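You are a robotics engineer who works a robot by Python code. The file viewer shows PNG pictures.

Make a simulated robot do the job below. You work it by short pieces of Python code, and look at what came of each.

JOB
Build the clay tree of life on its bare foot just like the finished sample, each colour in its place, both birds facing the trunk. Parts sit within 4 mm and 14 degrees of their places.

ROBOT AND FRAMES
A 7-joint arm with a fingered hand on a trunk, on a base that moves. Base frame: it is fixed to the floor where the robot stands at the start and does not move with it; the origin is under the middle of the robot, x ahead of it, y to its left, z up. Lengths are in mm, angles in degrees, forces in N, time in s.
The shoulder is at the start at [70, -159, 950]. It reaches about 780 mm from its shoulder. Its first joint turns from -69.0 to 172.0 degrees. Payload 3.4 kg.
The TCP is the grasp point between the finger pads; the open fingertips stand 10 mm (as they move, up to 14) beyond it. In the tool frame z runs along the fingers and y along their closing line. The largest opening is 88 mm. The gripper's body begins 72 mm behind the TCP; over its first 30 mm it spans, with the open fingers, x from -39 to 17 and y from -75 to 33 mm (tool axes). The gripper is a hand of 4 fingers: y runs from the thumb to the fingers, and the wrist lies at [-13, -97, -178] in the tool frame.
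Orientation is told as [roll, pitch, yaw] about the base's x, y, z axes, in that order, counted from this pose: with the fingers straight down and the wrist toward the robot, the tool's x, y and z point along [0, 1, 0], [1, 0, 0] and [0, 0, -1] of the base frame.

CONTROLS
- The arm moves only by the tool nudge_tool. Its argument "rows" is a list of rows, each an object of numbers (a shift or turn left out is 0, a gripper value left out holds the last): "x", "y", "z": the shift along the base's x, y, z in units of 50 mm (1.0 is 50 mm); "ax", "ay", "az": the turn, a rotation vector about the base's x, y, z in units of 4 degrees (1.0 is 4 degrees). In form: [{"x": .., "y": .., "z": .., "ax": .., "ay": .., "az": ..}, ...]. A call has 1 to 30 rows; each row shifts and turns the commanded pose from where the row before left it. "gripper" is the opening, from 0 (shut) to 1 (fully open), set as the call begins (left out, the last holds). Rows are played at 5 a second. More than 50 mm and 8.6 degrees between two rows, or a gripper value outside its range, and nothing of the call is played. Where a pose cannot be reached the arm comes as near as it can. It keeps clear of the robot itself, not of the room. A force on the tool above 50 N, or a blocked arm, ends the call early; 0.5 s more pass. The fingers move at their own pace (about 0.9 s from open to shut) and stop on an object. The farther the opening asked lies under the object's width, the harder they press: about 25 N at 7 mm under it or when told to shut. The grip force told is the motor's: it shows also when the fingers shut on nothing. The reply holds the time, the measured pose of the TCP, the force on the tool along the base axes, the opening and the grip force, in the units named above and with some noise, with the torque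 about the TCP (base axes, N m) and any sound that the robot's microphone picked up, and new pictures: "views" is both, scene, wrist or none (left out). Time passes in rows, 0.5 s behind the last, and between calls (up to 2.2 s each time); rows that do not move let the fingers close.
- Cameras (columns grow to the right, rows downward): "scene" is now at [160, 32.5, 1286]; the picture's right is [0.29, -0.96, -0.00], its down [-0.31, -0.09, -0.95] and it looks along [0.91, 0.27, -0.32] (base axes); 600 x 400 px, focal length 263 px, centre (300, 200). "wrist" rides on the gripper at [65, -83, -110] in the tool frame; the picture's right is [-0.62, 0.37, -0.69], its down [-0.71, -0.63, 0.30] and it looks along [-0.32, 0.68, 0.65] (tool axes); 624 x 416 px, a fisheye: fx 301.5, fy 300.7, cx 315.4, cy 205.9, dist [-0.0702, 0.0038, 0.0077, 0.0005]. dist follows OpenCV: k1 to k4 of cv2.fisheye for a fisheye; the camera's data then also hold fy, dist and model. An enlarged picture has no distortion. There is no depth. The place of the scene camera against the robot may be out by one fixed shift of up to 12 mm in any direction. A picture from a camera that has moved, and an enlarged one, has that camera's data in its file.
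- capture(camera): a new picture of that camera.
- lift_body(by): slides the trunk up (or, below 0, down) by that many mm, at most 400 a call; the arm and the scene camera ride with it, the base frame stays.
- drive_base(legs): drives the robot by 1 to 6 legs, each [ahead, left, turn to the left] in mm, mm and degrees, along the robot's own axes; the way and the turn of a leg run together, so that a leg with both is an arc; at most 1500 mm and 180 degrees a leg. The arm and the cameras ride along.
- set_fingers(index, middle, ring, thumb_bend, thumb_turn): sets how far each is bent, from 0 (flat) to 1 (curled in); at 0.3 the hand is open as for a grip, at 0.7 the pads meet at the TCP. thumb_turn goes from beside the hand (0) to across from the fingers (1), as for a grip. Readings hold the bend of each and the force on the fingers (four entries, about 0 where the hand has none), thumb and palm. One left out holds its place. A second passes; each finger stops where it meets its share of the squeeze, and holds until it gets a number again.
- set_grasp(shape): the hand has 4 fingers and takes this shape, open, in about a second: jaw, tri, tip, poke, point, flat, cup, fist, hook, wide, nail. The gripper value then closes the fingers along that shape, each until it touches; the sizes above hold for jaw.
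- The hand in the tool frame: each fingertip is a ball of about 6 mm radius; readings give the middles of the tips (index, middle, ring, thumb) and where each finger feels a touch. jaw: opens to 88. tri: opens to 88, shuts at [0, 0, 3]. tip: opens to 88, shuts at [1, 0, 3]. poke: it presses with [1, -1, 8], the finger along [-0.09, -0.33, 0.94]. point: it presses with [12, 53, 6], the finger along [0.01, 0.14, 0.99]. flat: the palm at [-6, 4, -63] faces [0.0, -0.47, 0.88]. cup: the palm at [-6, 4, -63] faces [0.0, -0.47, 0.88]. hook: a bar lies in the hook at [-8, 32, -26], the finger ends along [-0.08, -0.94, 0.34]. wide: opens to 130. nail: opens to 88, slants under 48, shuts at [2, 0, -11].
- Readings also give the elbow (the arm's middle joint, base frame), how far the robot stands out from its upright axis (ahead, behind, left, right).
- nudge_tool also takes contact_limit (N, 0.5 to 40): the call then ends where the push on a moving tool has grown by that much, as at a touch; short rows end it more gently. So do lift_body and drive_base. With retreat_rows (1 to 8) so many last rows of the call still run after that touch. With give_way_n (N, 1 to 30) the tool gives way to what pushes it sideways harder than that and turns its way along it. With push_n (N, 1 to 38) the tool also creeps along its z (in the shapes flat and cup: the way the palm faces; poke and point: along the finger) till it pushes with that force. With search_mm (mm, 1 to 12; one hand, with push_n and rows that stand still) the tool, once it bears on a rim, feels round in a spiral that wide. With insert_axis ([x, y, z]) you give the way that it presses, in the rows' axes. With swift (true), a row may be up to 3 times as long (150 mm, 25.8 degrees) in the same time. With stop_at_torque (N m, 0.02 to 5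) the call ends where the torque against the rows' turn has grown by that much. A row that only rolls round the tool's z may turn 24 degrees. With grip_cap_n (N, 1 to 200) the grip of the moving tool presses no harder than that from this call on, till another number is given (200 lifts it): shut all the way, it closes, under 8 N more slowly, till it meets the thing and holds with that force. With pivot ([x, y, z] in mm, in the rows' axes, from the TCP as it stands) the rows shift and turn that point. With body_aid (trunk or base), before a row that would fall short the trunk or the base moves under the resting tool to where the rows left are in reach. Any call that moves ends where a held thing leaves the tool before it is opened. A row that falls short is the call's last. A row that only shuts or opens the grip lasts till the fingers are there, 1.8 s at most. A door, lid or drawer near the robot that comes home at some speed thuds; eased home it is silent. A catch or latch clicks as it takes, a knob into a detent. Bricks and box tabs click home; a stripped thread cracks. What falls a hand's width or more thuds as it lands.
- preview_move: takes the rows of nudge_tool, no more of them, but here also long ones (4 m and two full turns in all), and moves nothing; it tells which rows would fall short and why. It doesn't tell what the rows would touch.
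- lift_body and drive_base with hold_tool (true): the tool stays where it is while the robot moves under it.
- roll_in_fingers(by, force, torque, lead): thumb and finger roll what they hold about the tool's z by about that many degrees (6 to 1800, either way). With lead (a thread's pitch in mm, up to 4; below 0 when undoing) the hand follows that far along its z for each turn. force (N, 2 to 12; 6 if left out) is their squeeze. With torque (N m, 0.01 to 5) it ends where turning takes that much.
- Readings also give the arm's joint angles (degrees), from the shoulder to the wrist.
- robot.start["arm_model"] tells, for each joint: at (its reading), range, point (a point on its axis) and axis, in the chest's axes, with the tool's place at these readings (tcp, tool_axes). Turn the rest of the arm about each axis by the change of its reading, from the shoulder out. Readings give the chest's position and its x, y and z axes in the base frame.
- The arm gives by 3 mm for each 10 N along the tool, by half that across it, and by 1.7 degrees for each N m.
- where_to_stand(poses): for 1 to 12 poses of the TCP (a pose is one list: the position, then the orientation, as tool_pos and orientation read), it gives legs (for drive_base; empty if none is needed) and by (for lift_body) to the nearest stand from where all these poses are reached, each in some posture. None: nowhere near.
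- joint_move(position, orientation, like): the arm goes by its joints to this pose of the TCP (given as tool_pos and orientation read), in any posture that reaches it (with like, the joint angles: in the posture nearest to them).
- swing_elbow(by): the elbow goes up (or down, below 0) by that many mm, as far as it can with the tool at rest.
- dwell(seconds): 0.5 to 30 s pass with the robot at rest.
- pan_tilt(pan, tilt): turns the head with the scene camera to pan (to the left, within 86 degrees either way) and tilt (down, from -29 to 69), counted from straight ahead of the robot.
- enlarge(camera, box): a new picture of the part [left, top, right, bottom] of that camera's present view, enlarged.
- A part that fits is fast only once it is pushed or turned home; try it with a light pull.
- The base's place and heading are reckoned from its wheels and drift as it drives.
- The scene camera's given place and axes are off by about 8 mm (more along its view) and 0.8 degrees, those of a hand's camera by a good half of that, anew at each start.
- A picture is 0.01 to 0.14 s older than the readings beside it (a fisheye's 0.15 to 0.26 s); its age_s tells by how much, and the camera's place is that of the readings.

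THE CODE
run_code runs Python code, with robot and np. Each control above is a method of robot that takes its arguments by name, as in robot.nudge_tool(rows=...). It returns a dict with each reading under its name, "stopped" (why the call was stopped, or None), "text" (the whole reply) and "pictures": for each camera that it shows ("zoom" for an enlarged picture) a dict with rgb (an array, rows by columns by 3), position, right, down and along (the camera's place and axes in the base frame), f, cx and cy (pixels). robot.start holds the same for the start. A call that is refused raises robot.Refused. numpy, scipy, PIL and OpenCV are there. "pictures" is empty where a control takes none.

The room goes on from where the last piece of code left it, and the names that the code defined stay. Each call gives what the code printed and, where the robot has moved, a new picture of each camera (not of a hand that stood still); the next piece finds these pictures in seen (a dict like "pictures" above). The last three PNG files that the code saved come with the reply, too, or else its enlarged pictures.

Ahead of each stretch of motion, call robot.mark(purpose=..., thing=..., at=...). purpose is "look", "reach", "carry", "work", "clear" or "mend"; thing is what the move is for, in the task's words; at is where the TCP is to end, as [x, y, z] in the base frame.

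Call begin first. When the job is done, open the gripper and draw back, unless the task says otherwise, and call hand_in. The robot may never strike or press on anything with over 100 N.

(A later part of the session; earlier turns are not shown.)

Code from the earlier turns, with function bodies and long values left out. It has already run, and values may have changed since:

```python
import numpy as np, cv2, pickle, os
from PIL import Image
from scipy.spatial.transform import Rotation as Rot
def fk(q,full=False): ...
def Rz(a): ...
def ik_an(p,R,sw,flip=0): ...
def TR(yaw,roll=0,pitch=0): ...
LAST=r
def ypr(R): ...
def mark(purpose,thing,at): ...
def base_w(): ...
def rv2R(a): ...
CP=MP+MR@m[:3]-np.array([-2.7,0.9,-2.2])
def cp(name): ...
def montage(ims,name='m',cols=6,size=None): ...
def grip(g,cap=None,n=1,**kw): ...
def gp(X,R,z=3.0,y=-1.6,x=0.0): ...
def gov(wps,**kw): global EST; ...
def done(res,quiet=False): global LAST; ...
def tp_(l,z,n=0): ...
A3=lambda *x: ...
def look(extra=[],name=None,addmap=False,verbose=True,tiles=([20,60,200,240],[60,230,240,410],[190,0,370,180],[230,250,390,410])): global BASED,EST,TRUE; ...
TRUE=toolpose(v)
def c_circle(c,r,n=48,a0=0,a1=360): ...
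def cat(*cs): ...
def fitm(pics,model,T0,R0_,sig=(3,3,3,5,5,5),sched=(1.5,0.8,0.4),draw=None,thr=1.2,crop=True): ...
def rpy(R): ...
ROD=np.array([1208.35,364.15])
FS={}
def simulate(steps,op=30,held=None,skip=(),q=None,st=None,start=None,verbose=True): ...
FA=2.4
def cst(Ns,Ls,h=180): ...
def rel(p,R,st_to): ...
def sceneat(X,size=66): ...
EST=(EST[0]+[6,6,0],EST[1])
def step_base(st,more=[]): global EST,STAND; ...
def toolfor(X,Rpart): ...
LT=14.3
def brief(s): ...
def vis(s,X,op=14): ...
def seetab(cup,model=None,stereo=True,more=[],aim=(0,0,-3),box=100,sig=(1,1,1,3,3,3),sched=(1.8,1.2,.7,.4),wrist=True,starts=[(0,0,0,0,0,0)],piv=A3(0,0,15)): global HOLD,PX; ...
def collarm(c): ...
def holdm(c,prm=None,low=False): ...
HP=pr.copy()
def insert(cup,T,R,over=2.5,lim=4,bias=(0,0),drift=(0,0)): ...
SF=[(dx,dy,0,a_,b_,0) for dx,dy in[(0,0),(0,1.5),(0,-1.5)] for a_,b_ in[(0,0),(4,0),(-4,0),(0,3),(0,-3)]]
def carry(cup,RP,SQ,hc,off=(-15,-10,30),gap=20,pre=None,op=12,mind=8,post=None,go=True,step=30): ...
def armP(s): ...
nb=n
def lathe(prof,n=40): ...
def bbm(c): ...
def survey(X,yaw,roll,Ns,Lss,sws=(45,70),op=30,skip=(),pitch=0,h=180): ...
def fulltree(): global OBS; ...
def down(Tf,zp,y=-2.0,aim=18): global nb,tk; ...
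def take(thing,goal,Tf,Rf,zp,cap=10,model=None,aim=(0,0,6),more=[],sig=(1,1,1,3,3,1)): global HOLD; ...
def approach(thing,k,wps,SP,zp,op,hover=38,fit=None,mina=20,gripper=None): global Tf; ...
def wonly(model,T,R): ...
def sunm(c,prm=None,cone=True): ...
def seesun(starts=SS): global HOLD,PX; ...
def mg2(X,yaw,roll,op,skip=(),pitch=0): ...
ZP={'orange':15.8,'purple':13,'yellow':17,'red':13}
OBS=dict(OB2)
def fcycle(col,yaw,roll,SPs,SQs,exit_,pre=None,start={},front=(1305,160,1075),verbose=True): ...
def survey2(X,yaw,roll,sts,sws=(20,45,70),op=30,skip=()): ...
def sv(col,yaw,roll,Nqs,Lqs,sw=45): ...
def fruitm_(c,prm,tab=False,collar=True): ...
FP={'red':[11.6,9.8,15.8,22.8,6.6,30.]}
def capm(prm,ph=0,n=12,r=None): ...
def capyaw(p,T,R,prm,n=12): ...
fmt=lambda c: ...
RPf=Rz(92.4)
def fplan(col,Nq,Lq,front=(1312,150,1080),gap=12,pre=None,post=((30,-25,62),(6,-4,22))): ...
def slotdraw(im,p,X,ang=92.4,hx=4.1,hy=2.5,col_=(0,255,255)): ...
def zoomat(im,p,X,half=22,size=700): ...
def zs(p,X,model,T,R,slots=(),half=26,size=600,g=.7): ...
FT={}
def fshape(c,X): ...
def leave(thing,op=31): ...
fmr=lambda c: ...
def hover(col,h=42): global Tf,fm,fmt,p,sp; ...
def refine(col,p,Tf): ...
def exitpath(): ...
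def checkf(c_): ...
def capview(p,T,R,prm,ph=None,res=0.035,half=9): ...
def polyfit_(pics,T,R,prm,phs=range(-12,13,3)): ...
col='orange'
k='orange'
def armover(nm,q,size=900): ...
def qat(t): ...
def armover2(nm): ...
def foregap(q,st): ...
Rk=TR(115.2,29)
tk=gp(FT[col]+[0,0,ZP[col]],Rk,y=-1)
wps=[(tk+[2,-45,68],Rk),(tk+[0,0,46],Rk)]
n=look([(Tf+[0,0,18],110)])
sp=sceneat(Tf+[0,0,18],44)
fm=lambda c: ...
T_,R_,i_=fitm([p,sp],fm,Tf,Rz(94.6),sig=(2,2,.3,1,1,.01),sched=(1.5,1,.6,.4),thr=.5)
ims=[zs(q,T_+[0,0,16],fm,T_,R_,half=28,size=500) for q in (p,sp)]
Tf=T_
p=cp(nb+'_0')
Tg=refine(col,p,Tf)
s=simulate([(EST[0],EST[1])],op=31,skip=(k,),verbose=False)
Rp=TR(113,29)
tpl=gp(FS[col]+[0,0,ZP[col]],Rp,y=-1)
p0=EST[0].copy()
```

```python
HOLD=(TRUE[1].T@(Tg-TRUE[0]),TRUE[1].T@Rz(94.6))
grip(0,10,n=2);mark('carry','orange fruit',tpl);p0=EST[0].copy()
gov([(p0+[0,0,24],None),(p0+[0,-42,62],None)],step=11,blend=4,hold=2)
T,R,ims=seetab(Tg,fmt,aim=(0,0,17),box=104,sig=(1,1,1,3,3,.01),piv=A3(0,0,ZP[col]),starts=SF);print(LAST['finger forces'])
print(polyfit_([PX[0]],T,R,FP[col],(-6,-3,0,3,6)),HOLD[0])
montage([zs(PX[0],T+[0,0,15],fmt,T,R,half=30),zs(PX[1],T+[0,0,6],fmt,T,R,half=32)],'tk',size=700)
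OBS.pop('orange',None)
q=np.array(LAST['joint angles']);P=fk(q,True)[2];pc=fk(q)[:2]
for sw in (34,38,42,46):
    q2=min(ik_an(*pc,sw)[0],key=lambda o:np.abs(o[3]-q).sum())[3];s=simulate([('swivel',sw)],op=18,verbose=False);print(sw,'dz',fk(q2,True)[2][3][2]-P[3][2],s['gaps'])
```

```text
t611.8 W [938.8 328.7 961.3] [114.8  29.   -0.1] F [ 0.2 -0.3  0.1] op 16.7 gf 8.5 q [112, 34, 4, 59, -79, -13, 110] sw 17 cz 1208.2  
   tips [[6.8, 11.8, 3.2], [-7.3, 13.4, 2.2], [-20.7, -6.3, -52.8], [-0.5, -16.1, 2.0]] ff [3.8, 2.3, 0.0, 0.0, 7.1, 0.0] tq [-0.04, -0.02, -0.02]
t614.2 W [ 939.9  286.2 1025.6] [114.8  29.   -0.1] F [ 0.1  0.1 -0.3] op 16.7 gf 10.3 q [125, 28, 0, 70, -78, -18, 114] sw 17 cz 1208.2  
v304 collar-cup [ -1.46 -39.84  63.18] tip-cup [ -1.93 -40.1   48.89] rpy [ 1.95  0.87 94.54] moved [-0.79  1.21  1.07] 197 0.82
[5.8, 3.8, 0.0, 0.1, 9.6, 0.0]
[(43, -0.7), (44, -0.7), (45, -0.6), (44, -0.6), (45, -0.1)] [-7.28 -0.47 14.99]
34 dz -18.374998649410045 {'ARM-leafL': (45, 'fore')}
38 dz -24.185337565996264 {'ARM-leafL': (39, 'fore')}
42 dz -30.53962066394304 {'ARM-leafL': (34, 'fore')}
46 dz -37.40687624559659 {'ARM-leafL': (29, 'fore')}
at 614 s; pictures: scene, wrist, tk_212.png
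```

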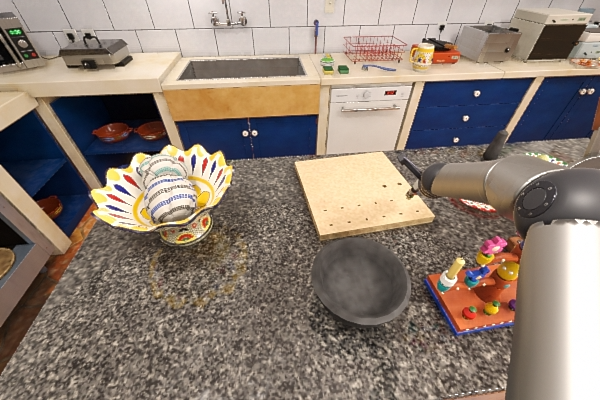

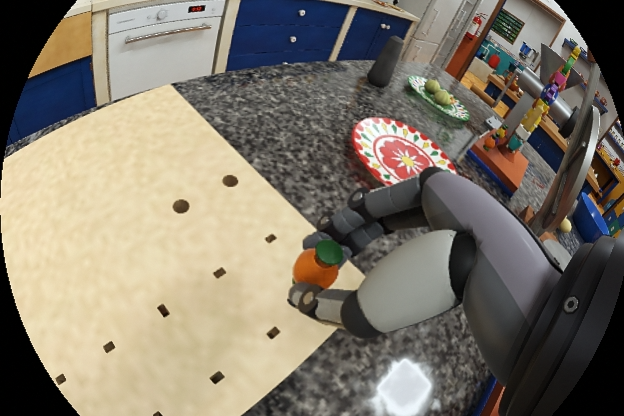

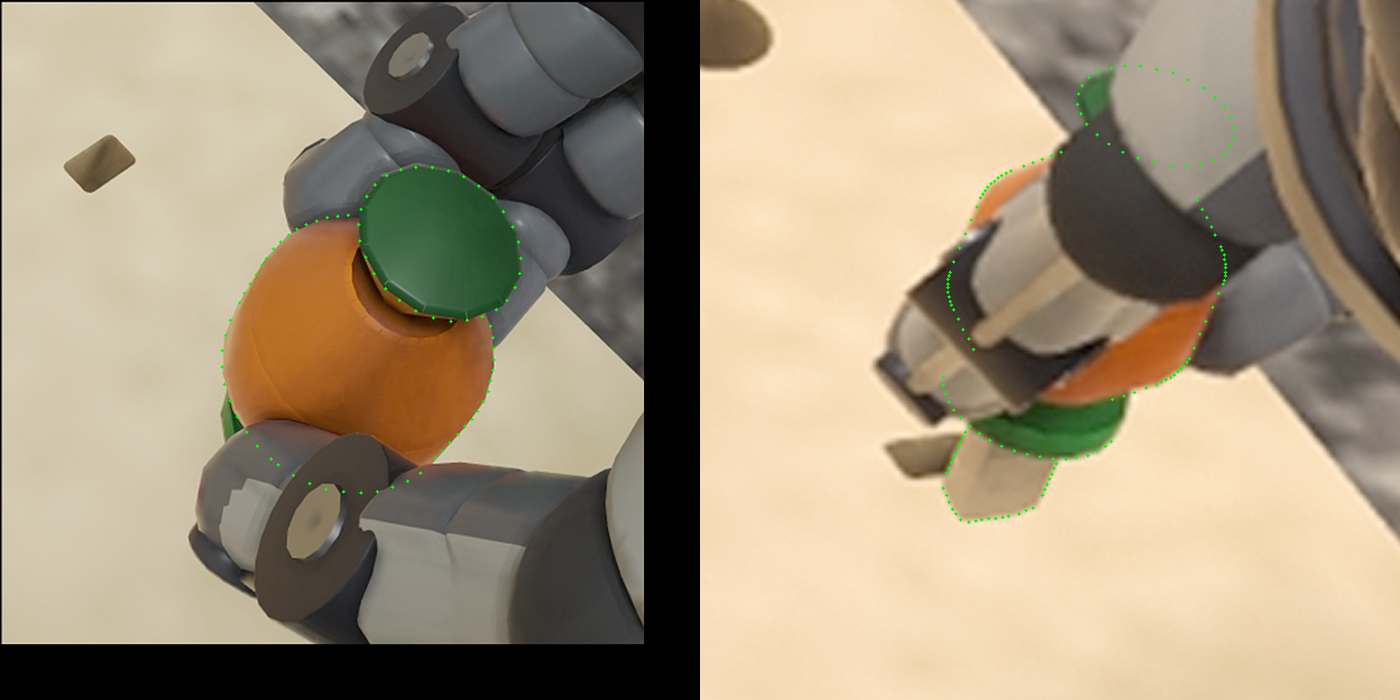

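```python
r=done(robot.swing_elbow(by=-28.0))
hc=[(HOLD[0]+HOLD[1]@a,HOLD[0]+HOLD[1]@b,r_) for a,b,r_ in fshape(col,A3(0,0,0))+[(A3(0,0,0),A3(0,0,-12),4)]]
RP0=RPf.copy();RPf=Rz(92.4-94.54+1.0)@R
for Nq,Lq in ((1810,80),(1810,110),(1790,100)):
    fplan('orange',Nq,Lq,front=(1305,165,1080),gap=10,pre=[(A3(965,200,1062),EST[1])],post=((62,-110,56),(20,-3,22)))
```

```text
t615.3 W [ 939.9  286.  1025.6] [114.8  29.   -0.1] F [-0.4 -0.6 -0.5] op 16.7 gf 9.7 q [123, 41, 19, 70, -97, -30, 115] sw 39 cz 1206.3  
orange 1810 80 [113.7  29.    0. ] [1023.  126. 1080.] mm (22, 1) D 543 head 336 arm [(20, 'bbead', 'cam')] [(17, 'teal', 'index2'), (22, 'Fpurple', 'thumb1')] sw 41 q [110, 51, 26, 50, -73, -23, 79] [39, 39, 39, 44, 42, 41] [(5, 'thumb1'), (9, 'thumb2')] 
     {'teal': (17, 'index2'), 'ARM-bbead': (20, 'cam'), 'Fpurple': (22, 'thumb1'), 'ARM-yellow': (26, 'cam'), 'ARM-pink': (30, 'cam'), 'ARM-rod': (31, 'cam'), 'ARM-ybead': (44, 'cam')} 
    final mm (62, 1) D 547 head 346 arm [(19, 'yellow', 'cam')] [(3, 'floor', 'middle1'), (11, 'Fpurple', 'thumb1')] sw 38 q [105, 50, 27, 47, -72, -20, 79]
orange 1810 110 [113.7  29.    0. ] [1023.   96. 1080.] mm (21, 7) D 526 head 330 arm [(20, 'bbead', 'cam')] [(17, 'teal', 'index2'), (22, 'Fpurple', 'thumb1')] sw 37 q [116, 48, 18, 59, -84, -21, 95] [39, 38, 38, 43, 38, 37] [(5, 'thumb1'), (8, 'thumb2')] 
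     {'teal': (17, 'index2'), 'ARM-bbead': (20, 'cam'), 'Fpurple': (22, 'thumb1'), 'ARM-yellow': (26, 'cam'), 'ARM-pink': (30, 'cam'), 'ARM-rod': (31, 'cam'), 'ARM-ybead': (44, 'cam')} 
    final mm (55, 1) D 530 head 346 arm [(19, 'yellow', 'cam')] [(3, 'floor', 'middle1'), (11, 'Fpurple', 'thumb1')] sw 34 q [112, 47, 18, 57, -84, -18, 98]
orange 1790 100 [113.7  29.    0. ] [1043.  106. 1080.] mm (17, 1) D 516 head 332 arm [(20, 'bbead', 'cam')] [(17, 'teal', 'index2'), (22, 'Fpurple', 'thumb1')] sw 36 q [121, 51, 13, 64, -87, -19, 99] [39, 39, 39, 45, 38, 36] [(5, 'thumb1'), (8, 'thumb2')] 
     {'teal': (17, 'index2'), 'ARM-bbead': (20, 'cam'), 'Fpurple': (22, 'thumb1'), 'ARM-yellow': (26, 'cam'), 'ARM-pink': (30, 'cam'), 'ARM-rod': (31, 'cam'), 'ARM-ybead': (44, 'cam')} 
    final mm (50, 1) D 519 head 346 arm [(19, 'yellow', 'cam')] [(3, 'floor', 'middle1'), (11, 'Fpurple', 'thumb1')] sw 32 q [117, 49, 12, 62, -89, -16, 103]
at 615 s; pictures: scene, wrist
```

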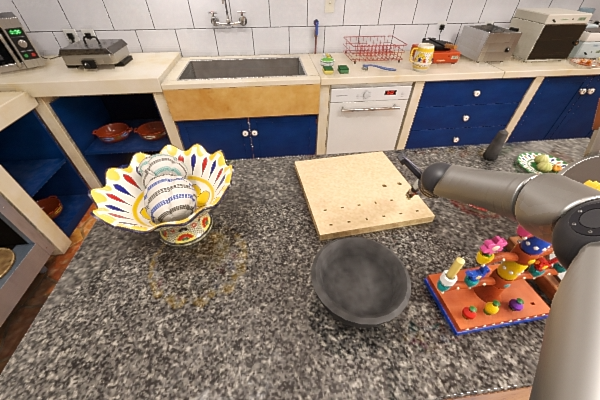

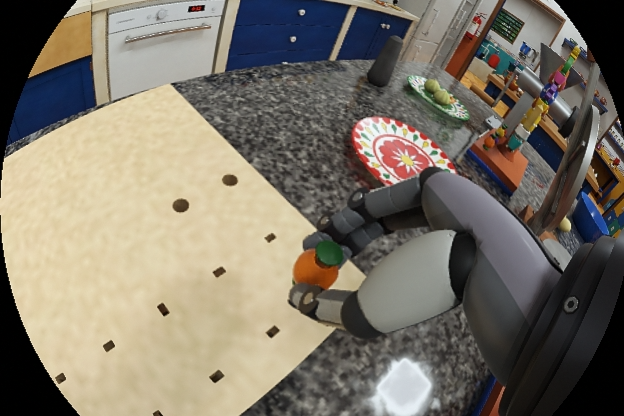

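```python
wp1,SQ,wp2=fplan('orange',1810,85,front=(1305,162,1080),gap=10,pre=[(A3(965,200,1062),EST[1])],post=((62,-110,56),(20,-3,22)))
mark('carry','orange fruit',wp2[-1][0]-[0,0,LT+10])
gov(wp1,step=30,blend=25);step_base(SQ)
wp2[-1]=(wp2[-1][0]+[2,1.5,0],wp2[-1][1])
s=simulate(wp2,op=18,held=hc,verbose=False);print(brief(s));assert min([x[0] for x in s['gaps'].values()])>=12
gov(wp2,step=22,blend=15,hold=2)
cup=FS[col].copy();T,R,ims=seetab(cup,fmt,aim=(0,0,17),box=104,sig=(1,1,1,2,2,.01),piv=A3(0,0,15))
print(polyfit_([PX[0]],T,R,FP[col],(-3,0,3)),HOLD[0],LAST['finger forces'])
montage([zs(PX[0],T+[0,0,13],fmt,T,R,[cup],half=32),zs(PX[1],T+[0,0,-3],fmt,T,R,[cup],half=32)],'hv',size=700)
```

```text
orange 1810 85 [113.7  29.    0. ] [1023.  118. 1080.] mm (22, 1) D 540 head 335 arm [(20, 'bbead', 'cam')] [(17, 'teal', 'index2'), (22, 'Fpurple', 'thumb1')] sw 40 q [111, 50, 24, 51, -75, -22, 82] [39, 39, 39, 44, 41, 40] [(5, 'thumb1'), (9, 'thumb2')] 
     {'teal': (17, 'index2'), 'ARM-bbead': (20, 'cam'), 'Fpurple': (22, 'thumb1'), 'ARM-yellow': (26, 'cam'), 'ARM-pink': (30, 'cam'), 'ARM-rod': (31, 'cam'), 'ARM-ybead': (44, 'cam')} 
    final mm (61, 1) D 544 head 346 arm [(19, 'yellow', 'cam')] [(3, 'floor', 'middle1'), (11, 'Fpurple', 'thumb1')] sw 38 q [106, 50, 25, 49, -74, -20, 83]
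t617.5 W [1020.9  116.7 1074.7] [114.2  29.1  -0.1] F [ 0.   0.1 -0.6] op 16.7 gf 10.0 q [143, 33, 20, 109, -110, -51, 149] sw 39 cz 1208.2  
t620.1 W [1301.4  159.8 1075.2] [113.8  29.2  -0.1] F [-0.3 -0.6 -0.1] op 16.1 gf 9.3 q [143, 33, 21, 109, -110, -51, 149] sw 39 cz 1209.6  
base [1877.6  -73.9 -180.2] wanted [1879.9  -73.6  180. ] [599.0, 254.0, 263.0, 381.0]
rebased [0.  3.4] base [1877.9  -70.  -180.1]
v306 n 4083 tool [1301.54  163.18 1079.88] [113.89  29.16  -0.06] true-read [ 0.  -0.   4.7]
mm (23, 1) D 537 head 338 arm [(22, 'bbead', 'cam')] [(19, 'teal', 'index2'), (24, 'Fpurple', 'thumb1')] sw 39 q [112, 51, 23, 53, -77, -22, 85]
t623.9 W [1243.8  446.5  989.5] [114.   29.2  -0.1] F [-0.4  0.2 -0.5] op 16.0 gf 10.0 q [112, 50, 21, 54, -77, -20, 86] sw 38 cz 1209.5  
rebased [0.  2.4] base [1878.7  -72.  -180.1]
v307 collar-cup [-1.15 -1.76 24.78] tip-cup [-2.02 -1.49 10.51] rpy [ 3.41 -1.3  93.63] moved [-0.04  0.05 -0.03] 168 0.88
[(48, 0.2), (48, 0.1), (48, 0.5)] [-7.28 -0.41 15.02] [5.2, 4.4, 0.0, 0.0, 8.7, 0.1]
at 624 s; pictures: scene, wrist, hv_213.png
```

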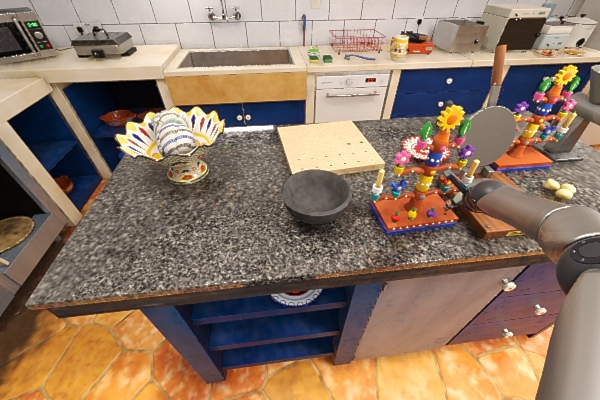

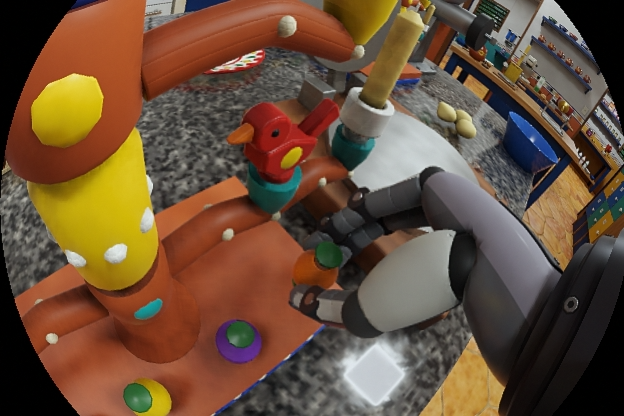

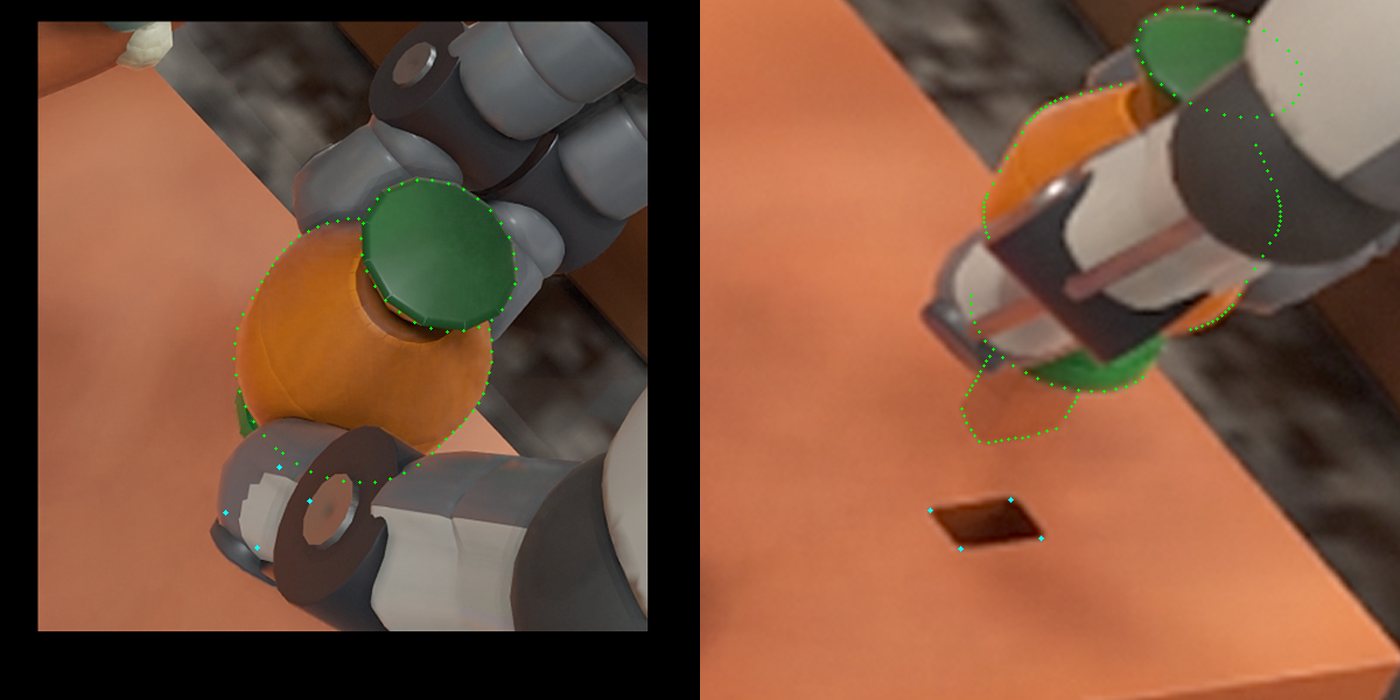

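```python
RPf=RP0
Rw=rv2R(0.25*np.degrees(Rot.from_matrix(RPf@R.T).as_rotvec()))@R
t,Rt=toolfor(cup+[0,-.3,3]+Rw@A3(0,0,LT),Rw);s=simulate([(t,Rt),(t-[1,0,17],Rt)],op=18,held=hc,verbose=False);print(ypr(Rt).round(1),rpy(Rw),s['gaps'])
gov([(t,Rt)],step=5,blend=0,hold=2)
T,R,ims=seetab(cup,fmt,aim=(0,0,17),box=104,sig=(1,1,1,2,2,.01),piv=A3(0,0,15));print(HOLD[0])
montage([zs(PX[0],T+[0,0,13],fmt,T,R,[cup],half=32),zs(PX[1],T+[0,0,-3],fmt,T,R,[cup],half=28)],'hv',size=700)
```

```text
[113.6  28.4   0.6] [ 2.56 -0.97 93.33] {'teal': (17, 'index2'), 'Fpurple': (15, 'thumb1'), 'ARM-rod': (28, 'cam'), 'ARM-ybead': (28, 'cam'), 'ARM-yellow': (17, 'cam'), 'ARM-bbead': (19, 'cam'), 'ARM-pink': (30, 'cam'), 'floor': (3, 'middle1')}
t625.2 W [1245.4  445.9  983.4] [113.6  28.4   0.4] F [ 0.1 -0.   0.2] op 16.0 gf 9.7 q [110, 49, 22, 52, -75, -21, 84] sw 38 cz 1209.5  
v309 collar-cup [-0.21  0.48 17.32] tip-cup [-0.84  0.78  3.03] rpy [ 2.46 -1.34 93.25] moved [-0.12  0.43 -0.32] 165 0.79
[-7.49  0.04 15.27]
at 625 s; pictures: scene, wrist, hv_214.png
```

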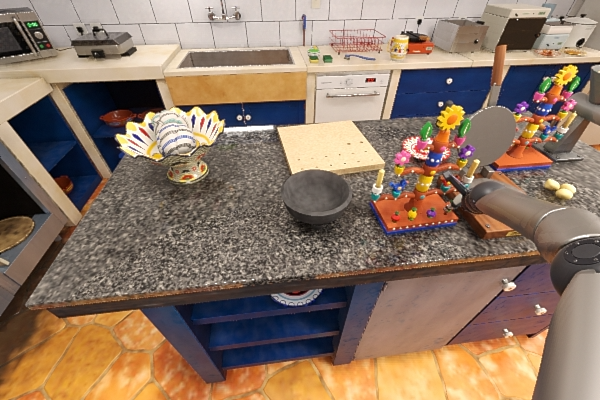

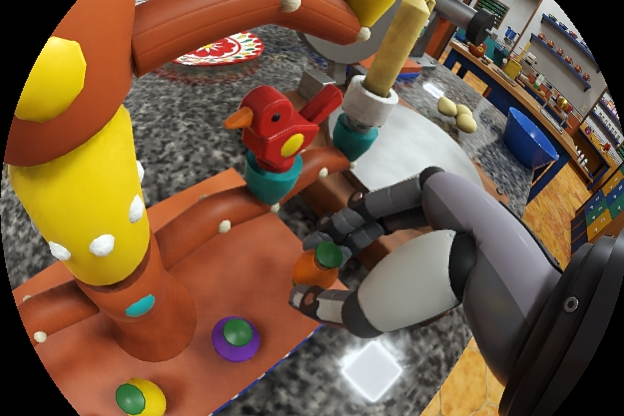

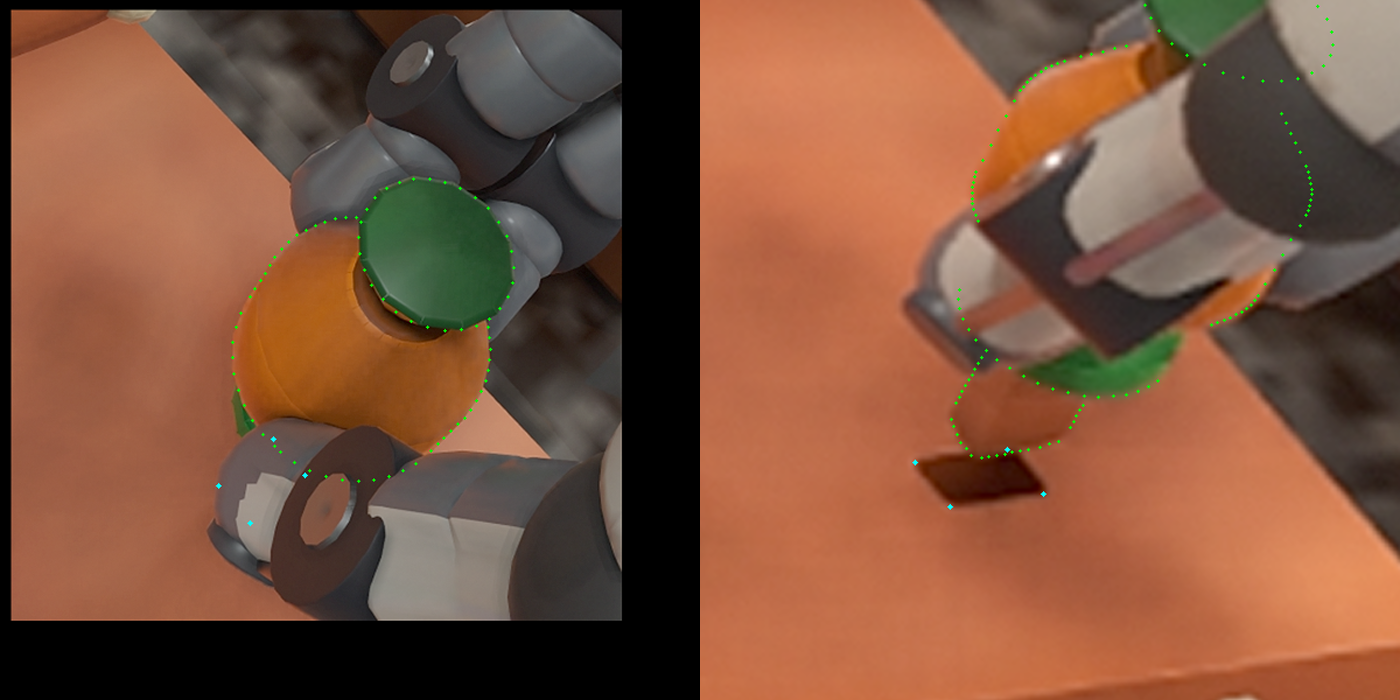

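```python
r=insert(cup,T,R,over=1.0,lim=3,drift=(-.5,.2))
T,R,ims=seetab(cup,fm,aim=(0,0,17),box=104,sig=(1,1,1,2,2,.01),piv=A3(0,0,15));print(HOLD[0])
montage([zs(PX[0],T+[0,0,13],fm,T,R,[],half=30),zs(PX[1],T+[0,0,8],fm,T,R,[],half=28)],'hv',size=700)
```

```text
t627.0 W [1245.6  445.9  965.7] [113.6  28.5   0.4] F [0.1 0.2 1.3] op 15.7 gf 10.1 q [107, 49, 22, 50, -74, -19, 84] sw 36 cz 1209.5  
insert: stopped None force [0.06, 0.22, 1.34] ff [6.2, 4.3, 0.1, 0.0, 8.6, 0.0]
v311 collar-cup [-0.1  -0.19  0.55] tip-cup [ -0.51   0.05 -13.74] rpy [ 1.59 -1.04 93.25] moved [-0.02 -0.29  0.38] 141 0.84
[-7.19 -0.22 15.  ]
at 627 s; pictures: scene, wrist, hv_215.png
```

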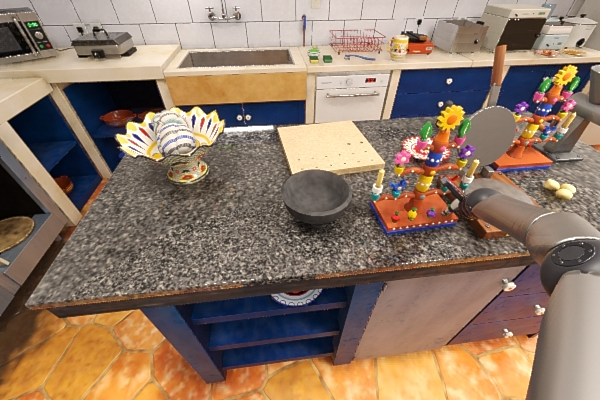

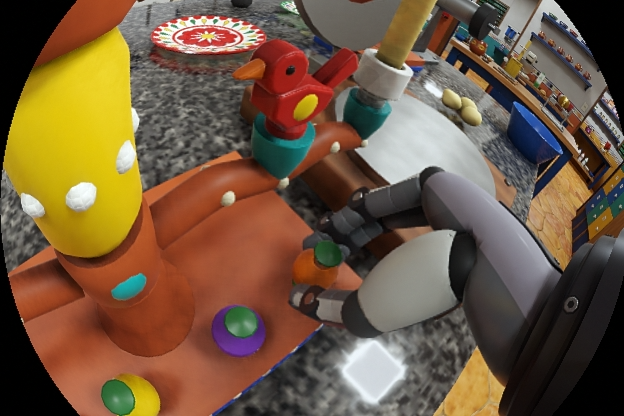

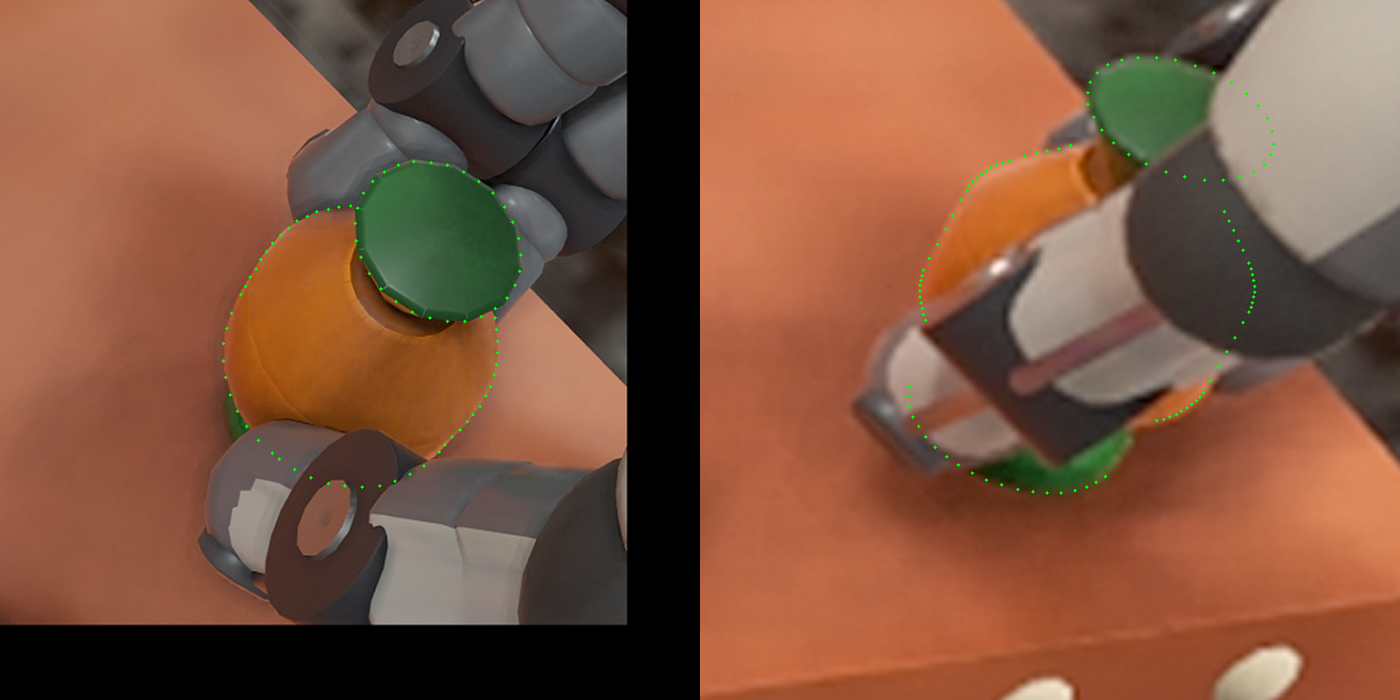

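```python
OBS['Forange']=fshape('orange',FS['orange'])
e=exitpath();s0=simulate([(EST[0],EST[1])]+e,op=31,verbose=False);print(s0['gaps'])
for fin,yw,rl in (((1370,470,1120),150,15),((1380,440,1150),160,10),((1360,500,1130),170,8),((1390,400,1160),150,10),((1350,520,1160),180,0)):
    s=simulate([(A3(1320,470,1060),TR(122,26)),(A3(*fin),TR(yw,rl))],op=88,q=s0['q'],start=s0['start'],verbose=False);print(fin,yw,brief(s),s['sw'],[vis(s,X,88)[0] for X in (FS['orange']+[0,0,15],tp_(135,1090),tp_(0,1230),tp_(90,1140))])
```

```text
{'Forange': (4, 'middle1'), 'teal': (23, 'index3'), 'floor': (3, 'middle1'), 'Fpurple': (10, 'thumb1'), 'ARM-rod': (29, 'cam'), 'ARM-ybead': (28, 'cam'), 'ARM-yellow': (17, 'cam'), 'ARM-bbead': (22, 'cam'), 'ARM-pink': (38, 'cam')}
(1370, 470, 1120) 150 mm (15, 1) D 516 head 346 arm [] [] sw 80 q [155, 76, 22, 66, -71, -53, 15] [59, 80] [(120, 'thumb1'), (63, 'cam'), (135, 'cam'), (81, 'cam')]
(1380, 440, 1150) 160 mm (7, 1) D 516 head 346 arm [] [] sw 84 q [163, 76, 21, 72, -74, -59, 10] [59, 84] [(117, 'index1'), (53, 'index1'), (121, 'cam'), (73, 'cam')]
(1360, 500, 1130) 170 mm (29, 1) D 563 head 346 arm [] [] sw 71 q [126, 64, 42, 35, -46, -63, -27] [59, 71] [(142, 'index1'), (73, 'index1'), (169, 'cam'), (103, 'index2')]
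(1390, 400, 1160) 150 mm (-12, 1) D 516 head 346 arm [] [] sw 84 q [182, 75, 4, 88, -86, -61, 35] [59, 84] [(85, 'thumb1'), (22, 'cam'), (81, 'cam'), (34, 'cam')]
(1350, 520, 1160) 180 mm (29, 1) D 575 head 346 arm [] [] sw 61 q [118, 56, 39, 19, -32, -70, -47] [59, 61] [(140, 'upper'), (79, 'index1'), (175, 'index3'), (103, 'index1')]
at 627 s; pictures: none, as the robot has not moved
```

```python
fin=(A3(1365,472,1118),TR(150,15))
e=exitpath();mark('clear','orange fruit',fin[0]);grip(31/88,200);gov(e,step=14,blend=8)
ims=checkf('orange')
wps=[(A3(1320,470,1060),TR(122,26)),fin];s=simulate(wps,op=88,verbose=False);print(brief(s),s['gaps']);assert min([x[0] for x in s['gaps'].values()]+[99])>=15
gov(wps,step=26,rstep=6,blend=25,gripper=1.0,hold=2)
montage(ims,'or',size=450)
```

```text
t628.3 W [1246.2  445.8  964.8] [113.6  28.5   0.3] F [-0.1  0.1  0.7] op 30.7 gf 0.0 q [107, 49, 22, 50, -74, -19, 85] sw 36 cz 1209.5  
   tips [[6.3, 20.3, 2.9], [-7.6, 20.6, 3.4], [-21.0, -4.8, -48.5], [0.0, -22.7, 1.6]] ff [0.0, 0.0, 0.0, 0.0, 0.0, 0.1] tq [0.0, 0.0, 0.03]
t629.9 W [1277.7  460.1 1017.4] [113.6  28.5   0.3] F [ 0.8 -0.2  0.4] op 30.6 gf 0.0 q [124, 56, 16, 62, -82, -24, 86] sw 43 cz 1210.0  
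orange [ 0.4  -0.3   0.39] [ 0.03 -0.17 92.4 ] 0.93
mm (19, 1) D 518 head 346 arm [] [] sw 78 q [151, 75, 25, 64, -70, -52, 14] {}
t632.2 W [1369.   473.  1115.9] [150.1  14.9  -0.3] F [ 0.1 -0.1 -0. ] op 81.6 gf 0.0 q [156, 75, 20, 66, -70, -51, 15] sw 79 cz 1210.0
at 633 s; pictures: scene, wrist, or_216.png
```

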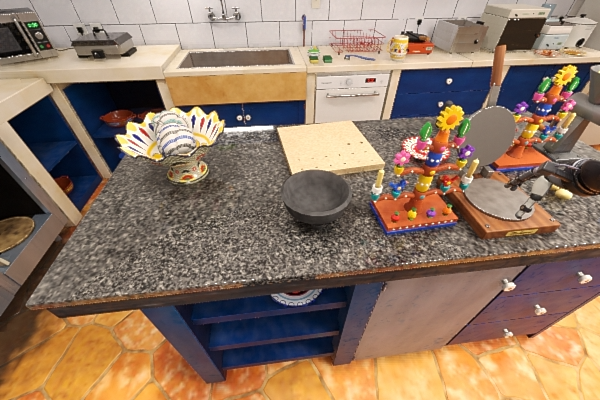

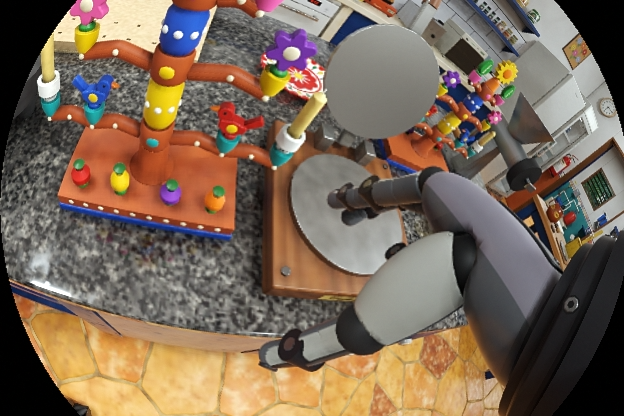

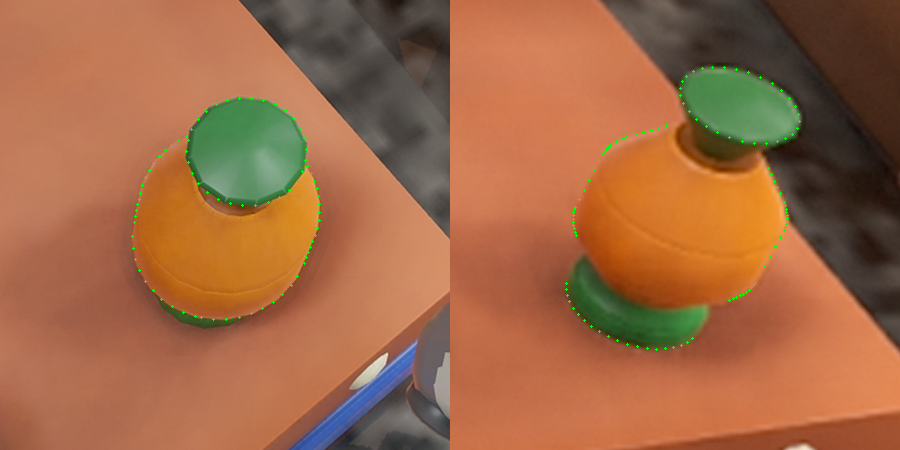

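```python
z1=robot.enlarge(camera='scene',box=[330,95,540,235])['pictures']['zoom']['rgb']
z2=robot.enlarge(camera='scene',box=[440,55,600,175])['pictures']['zoom']['rgb']
z3=robot.enlarge(camera='wrist',box=[20,0,350,240])['pictures']['zoom']['rgb']
Image.fromarray(z1).resize((1350,900),Image.BICUBIC).save('fin1.png');Image.fromarray(z2).resize((1050,700),Image.BICUBIC).save('fin2.png');Image.fromarray(z3).resize((1350,900),Image.BICUBIC).save('fin3.png')
```

```text
at 636 s; pictures: fin1.png, fin2.png, fin3.png
```

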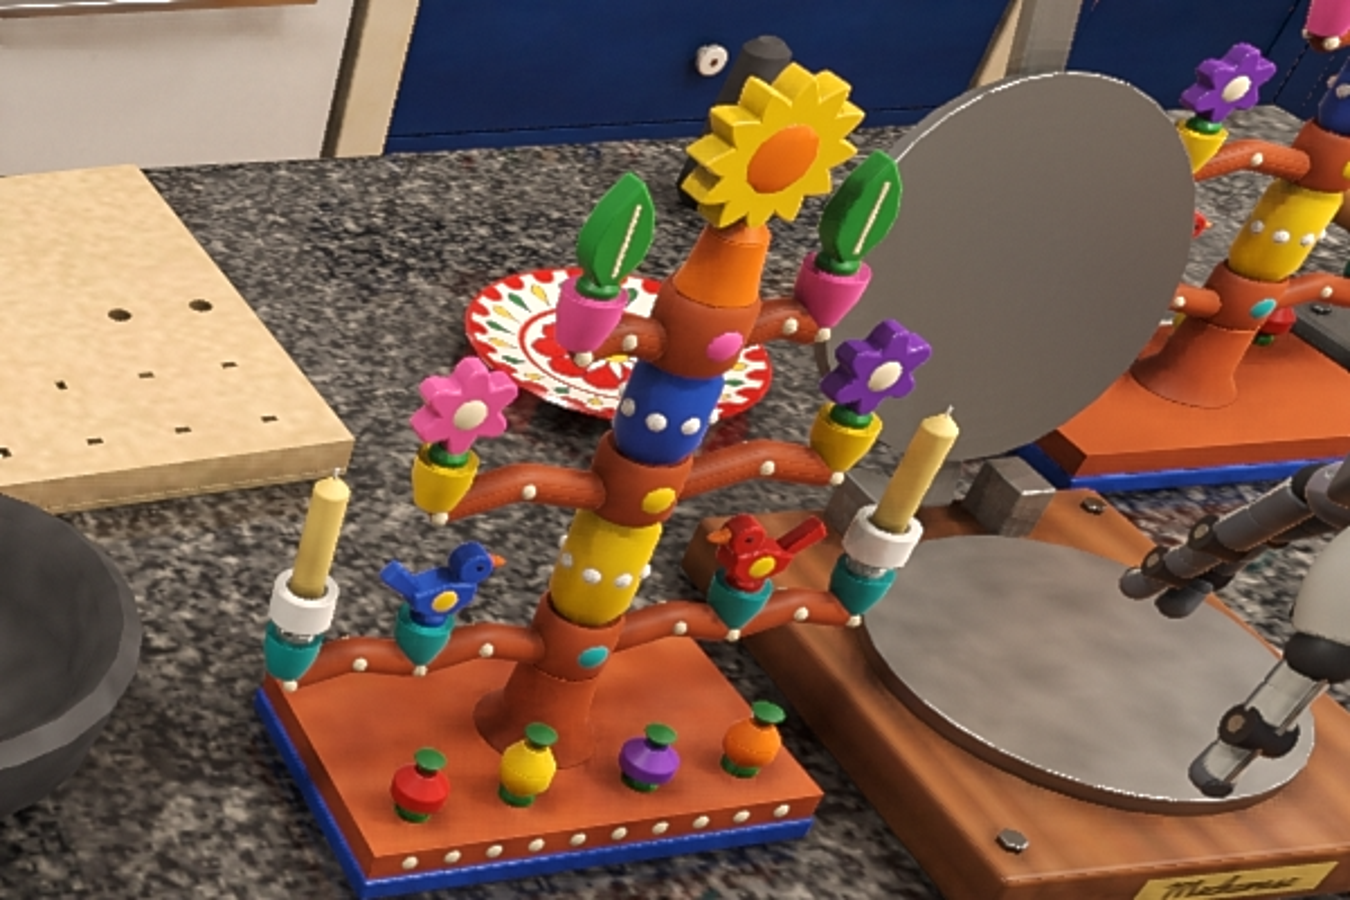

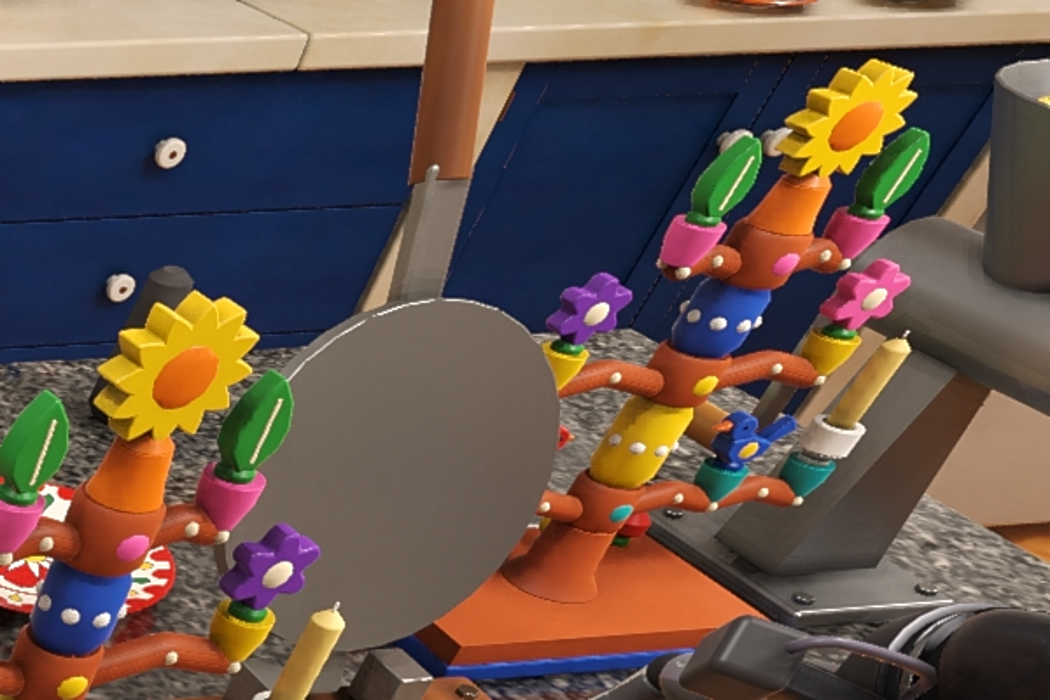

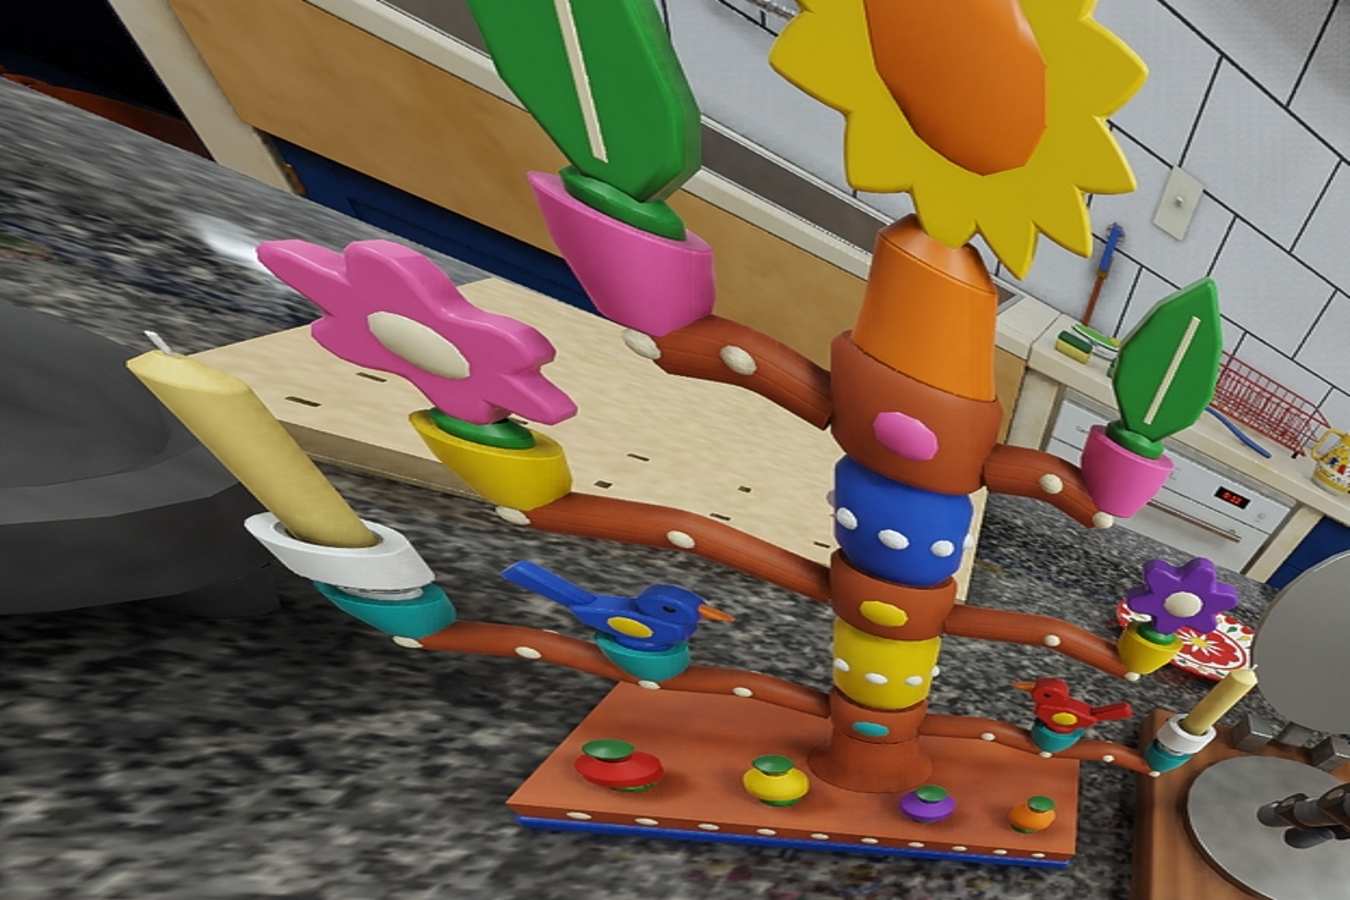

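```python
print(HP); print({k_:np.round(v,1) for k_,v in CP.items()} if isinstance(CP,dict) else CP)
for k_ in ('holder1','holder2','bluebird','redbird','pinkfl','purplefl','leafL','leafR'):
    a=np.array([x for c in OBS[k_] for x in c[:2]]);print(k_,a.mean(0).round(1),a[:,2].min().round(1))
```

```text
[12.93 25.34 10.21  8.66]
[  69.92  -80.36 -105.69]
holder1 [1203.9  497.4 1078.2] 1045.1
holder2 [1213.   230.2 1078.5] 1045.3
bluebird [1212.6  291.9 1055.1] 1046.4
redbird [1205.1  436.8 1055.7] 1047.0
pinkfl [1211.3  275.8 1144.3] 1131.3
purplefl [1205.6  451.3 1144. ] 1131.0
leafL [1210.3  314.1 1214.7] 1200.4
leafR [1206.   413.4 1214.5] 1200.2
at 636 s; pictures: none, as the robot has not moved
```

```python
PARTS={'holdL':(A3(1213,230.2,1032.3),holdm),'holdR':(A3(1203.9,497.4,1032.1),holdm),'blue':(A3(1211.4,290.,1032.4),None),'red':(A3(1205.3,438.5,1033),None),'pinkfl':(A3(1211.3,275.8,1117.3),None),'purplefl':(A3(1205.6,451.3,1117),None),'leafL':(A3(1210.3,314.1,1188.4),None),'leafR':(A3(1206,413.4,1188.2),None)}
names=list(PARTS);n=look([(PARTS[k_][0]+[0,0,22 if k_.startswith('hold') else 4],120) for k_ in names],verbose=True)
def ringm(c):
    az=np.degrees(np.arctan2(c[1],c[0]));return cat(collarm(c),c_circle([0,0,-.3],11.9,30,az-115,az+122))
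ims=[];RES={}
for i,k_ in enumerate(names):
    X,m=PARTS[k_];m=m or ringm;pw=cp('%s_%d'%(n,i));ps=sceneat(X+[0,0,20 if k_.startswith('hold') else 4],48)
    best=None
    for d in ((0,0,0),(0,1.5,0),(0,-1.5,0),(1.5,0,0),(-1.5,0,0)):
        T_,R_,i_=fitm([pw,ps],m,X+np.array(d,float),Rz(92.4),sig=(2,2,1,1,1,.01),sched=(1.5,1,.6,.4),thr=.5);sc=i_['n']*i_['inl']
        if best is None or sc>best[0]: best=(sc,T_,R_,i_)
    _,T_,R_,i_=best;loc=Rz(FA).T@(T_-np.r_[ROD,0]);RES[k_]=T_;print(k_,'n,l,z',loc.round(1),'tilt',rpy(R_)[:2],i_['inl'])
    ims+=[zs(q,T_+[0,0,8],m,T_,R_,half=26,size=300) for q in (pw,ps)]
montage(ims,'finfit',cols=6,size=300)
```

```text
v315 n 9545 tool [1366.44  472.29 1119.46] [149.98  14.91  -0.09] true-read [-2.6 -0.7  3.6]
holdL n,l,z [  -1.  -134.1 1032.2] tilt [-0.29  0.18] 1.0
holdR n,l,z [   1.5  133.  1032.5] tilt [-0.15 -0.05] 0.99
blue n,l,z [  -0.9  -74.4 1032.6] tilt [0.18 1.97] 0.83
red n,l,z [   1.4   73.7 1033.2] tilt [ 0.49 -0.4 ] 0.77
pinkfl n,l,z [  -1.4  -87.6 1117.2] tilt [ 0.97 -0.49] 0.85
purplefl n,l,z [   1.5   86.6 1117.4] tilt [ 0.22 -0.31] 0.75
leafL n,l,z [  -0.3  -49.4 1188.8] tilt [2.86 0.06] 0.84
leafR n,l,z [  -4.3   52.9 1186.4] tilt [-0.95 -3.67] 0.75
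at 678 s; pictures: finfit_217.png
```

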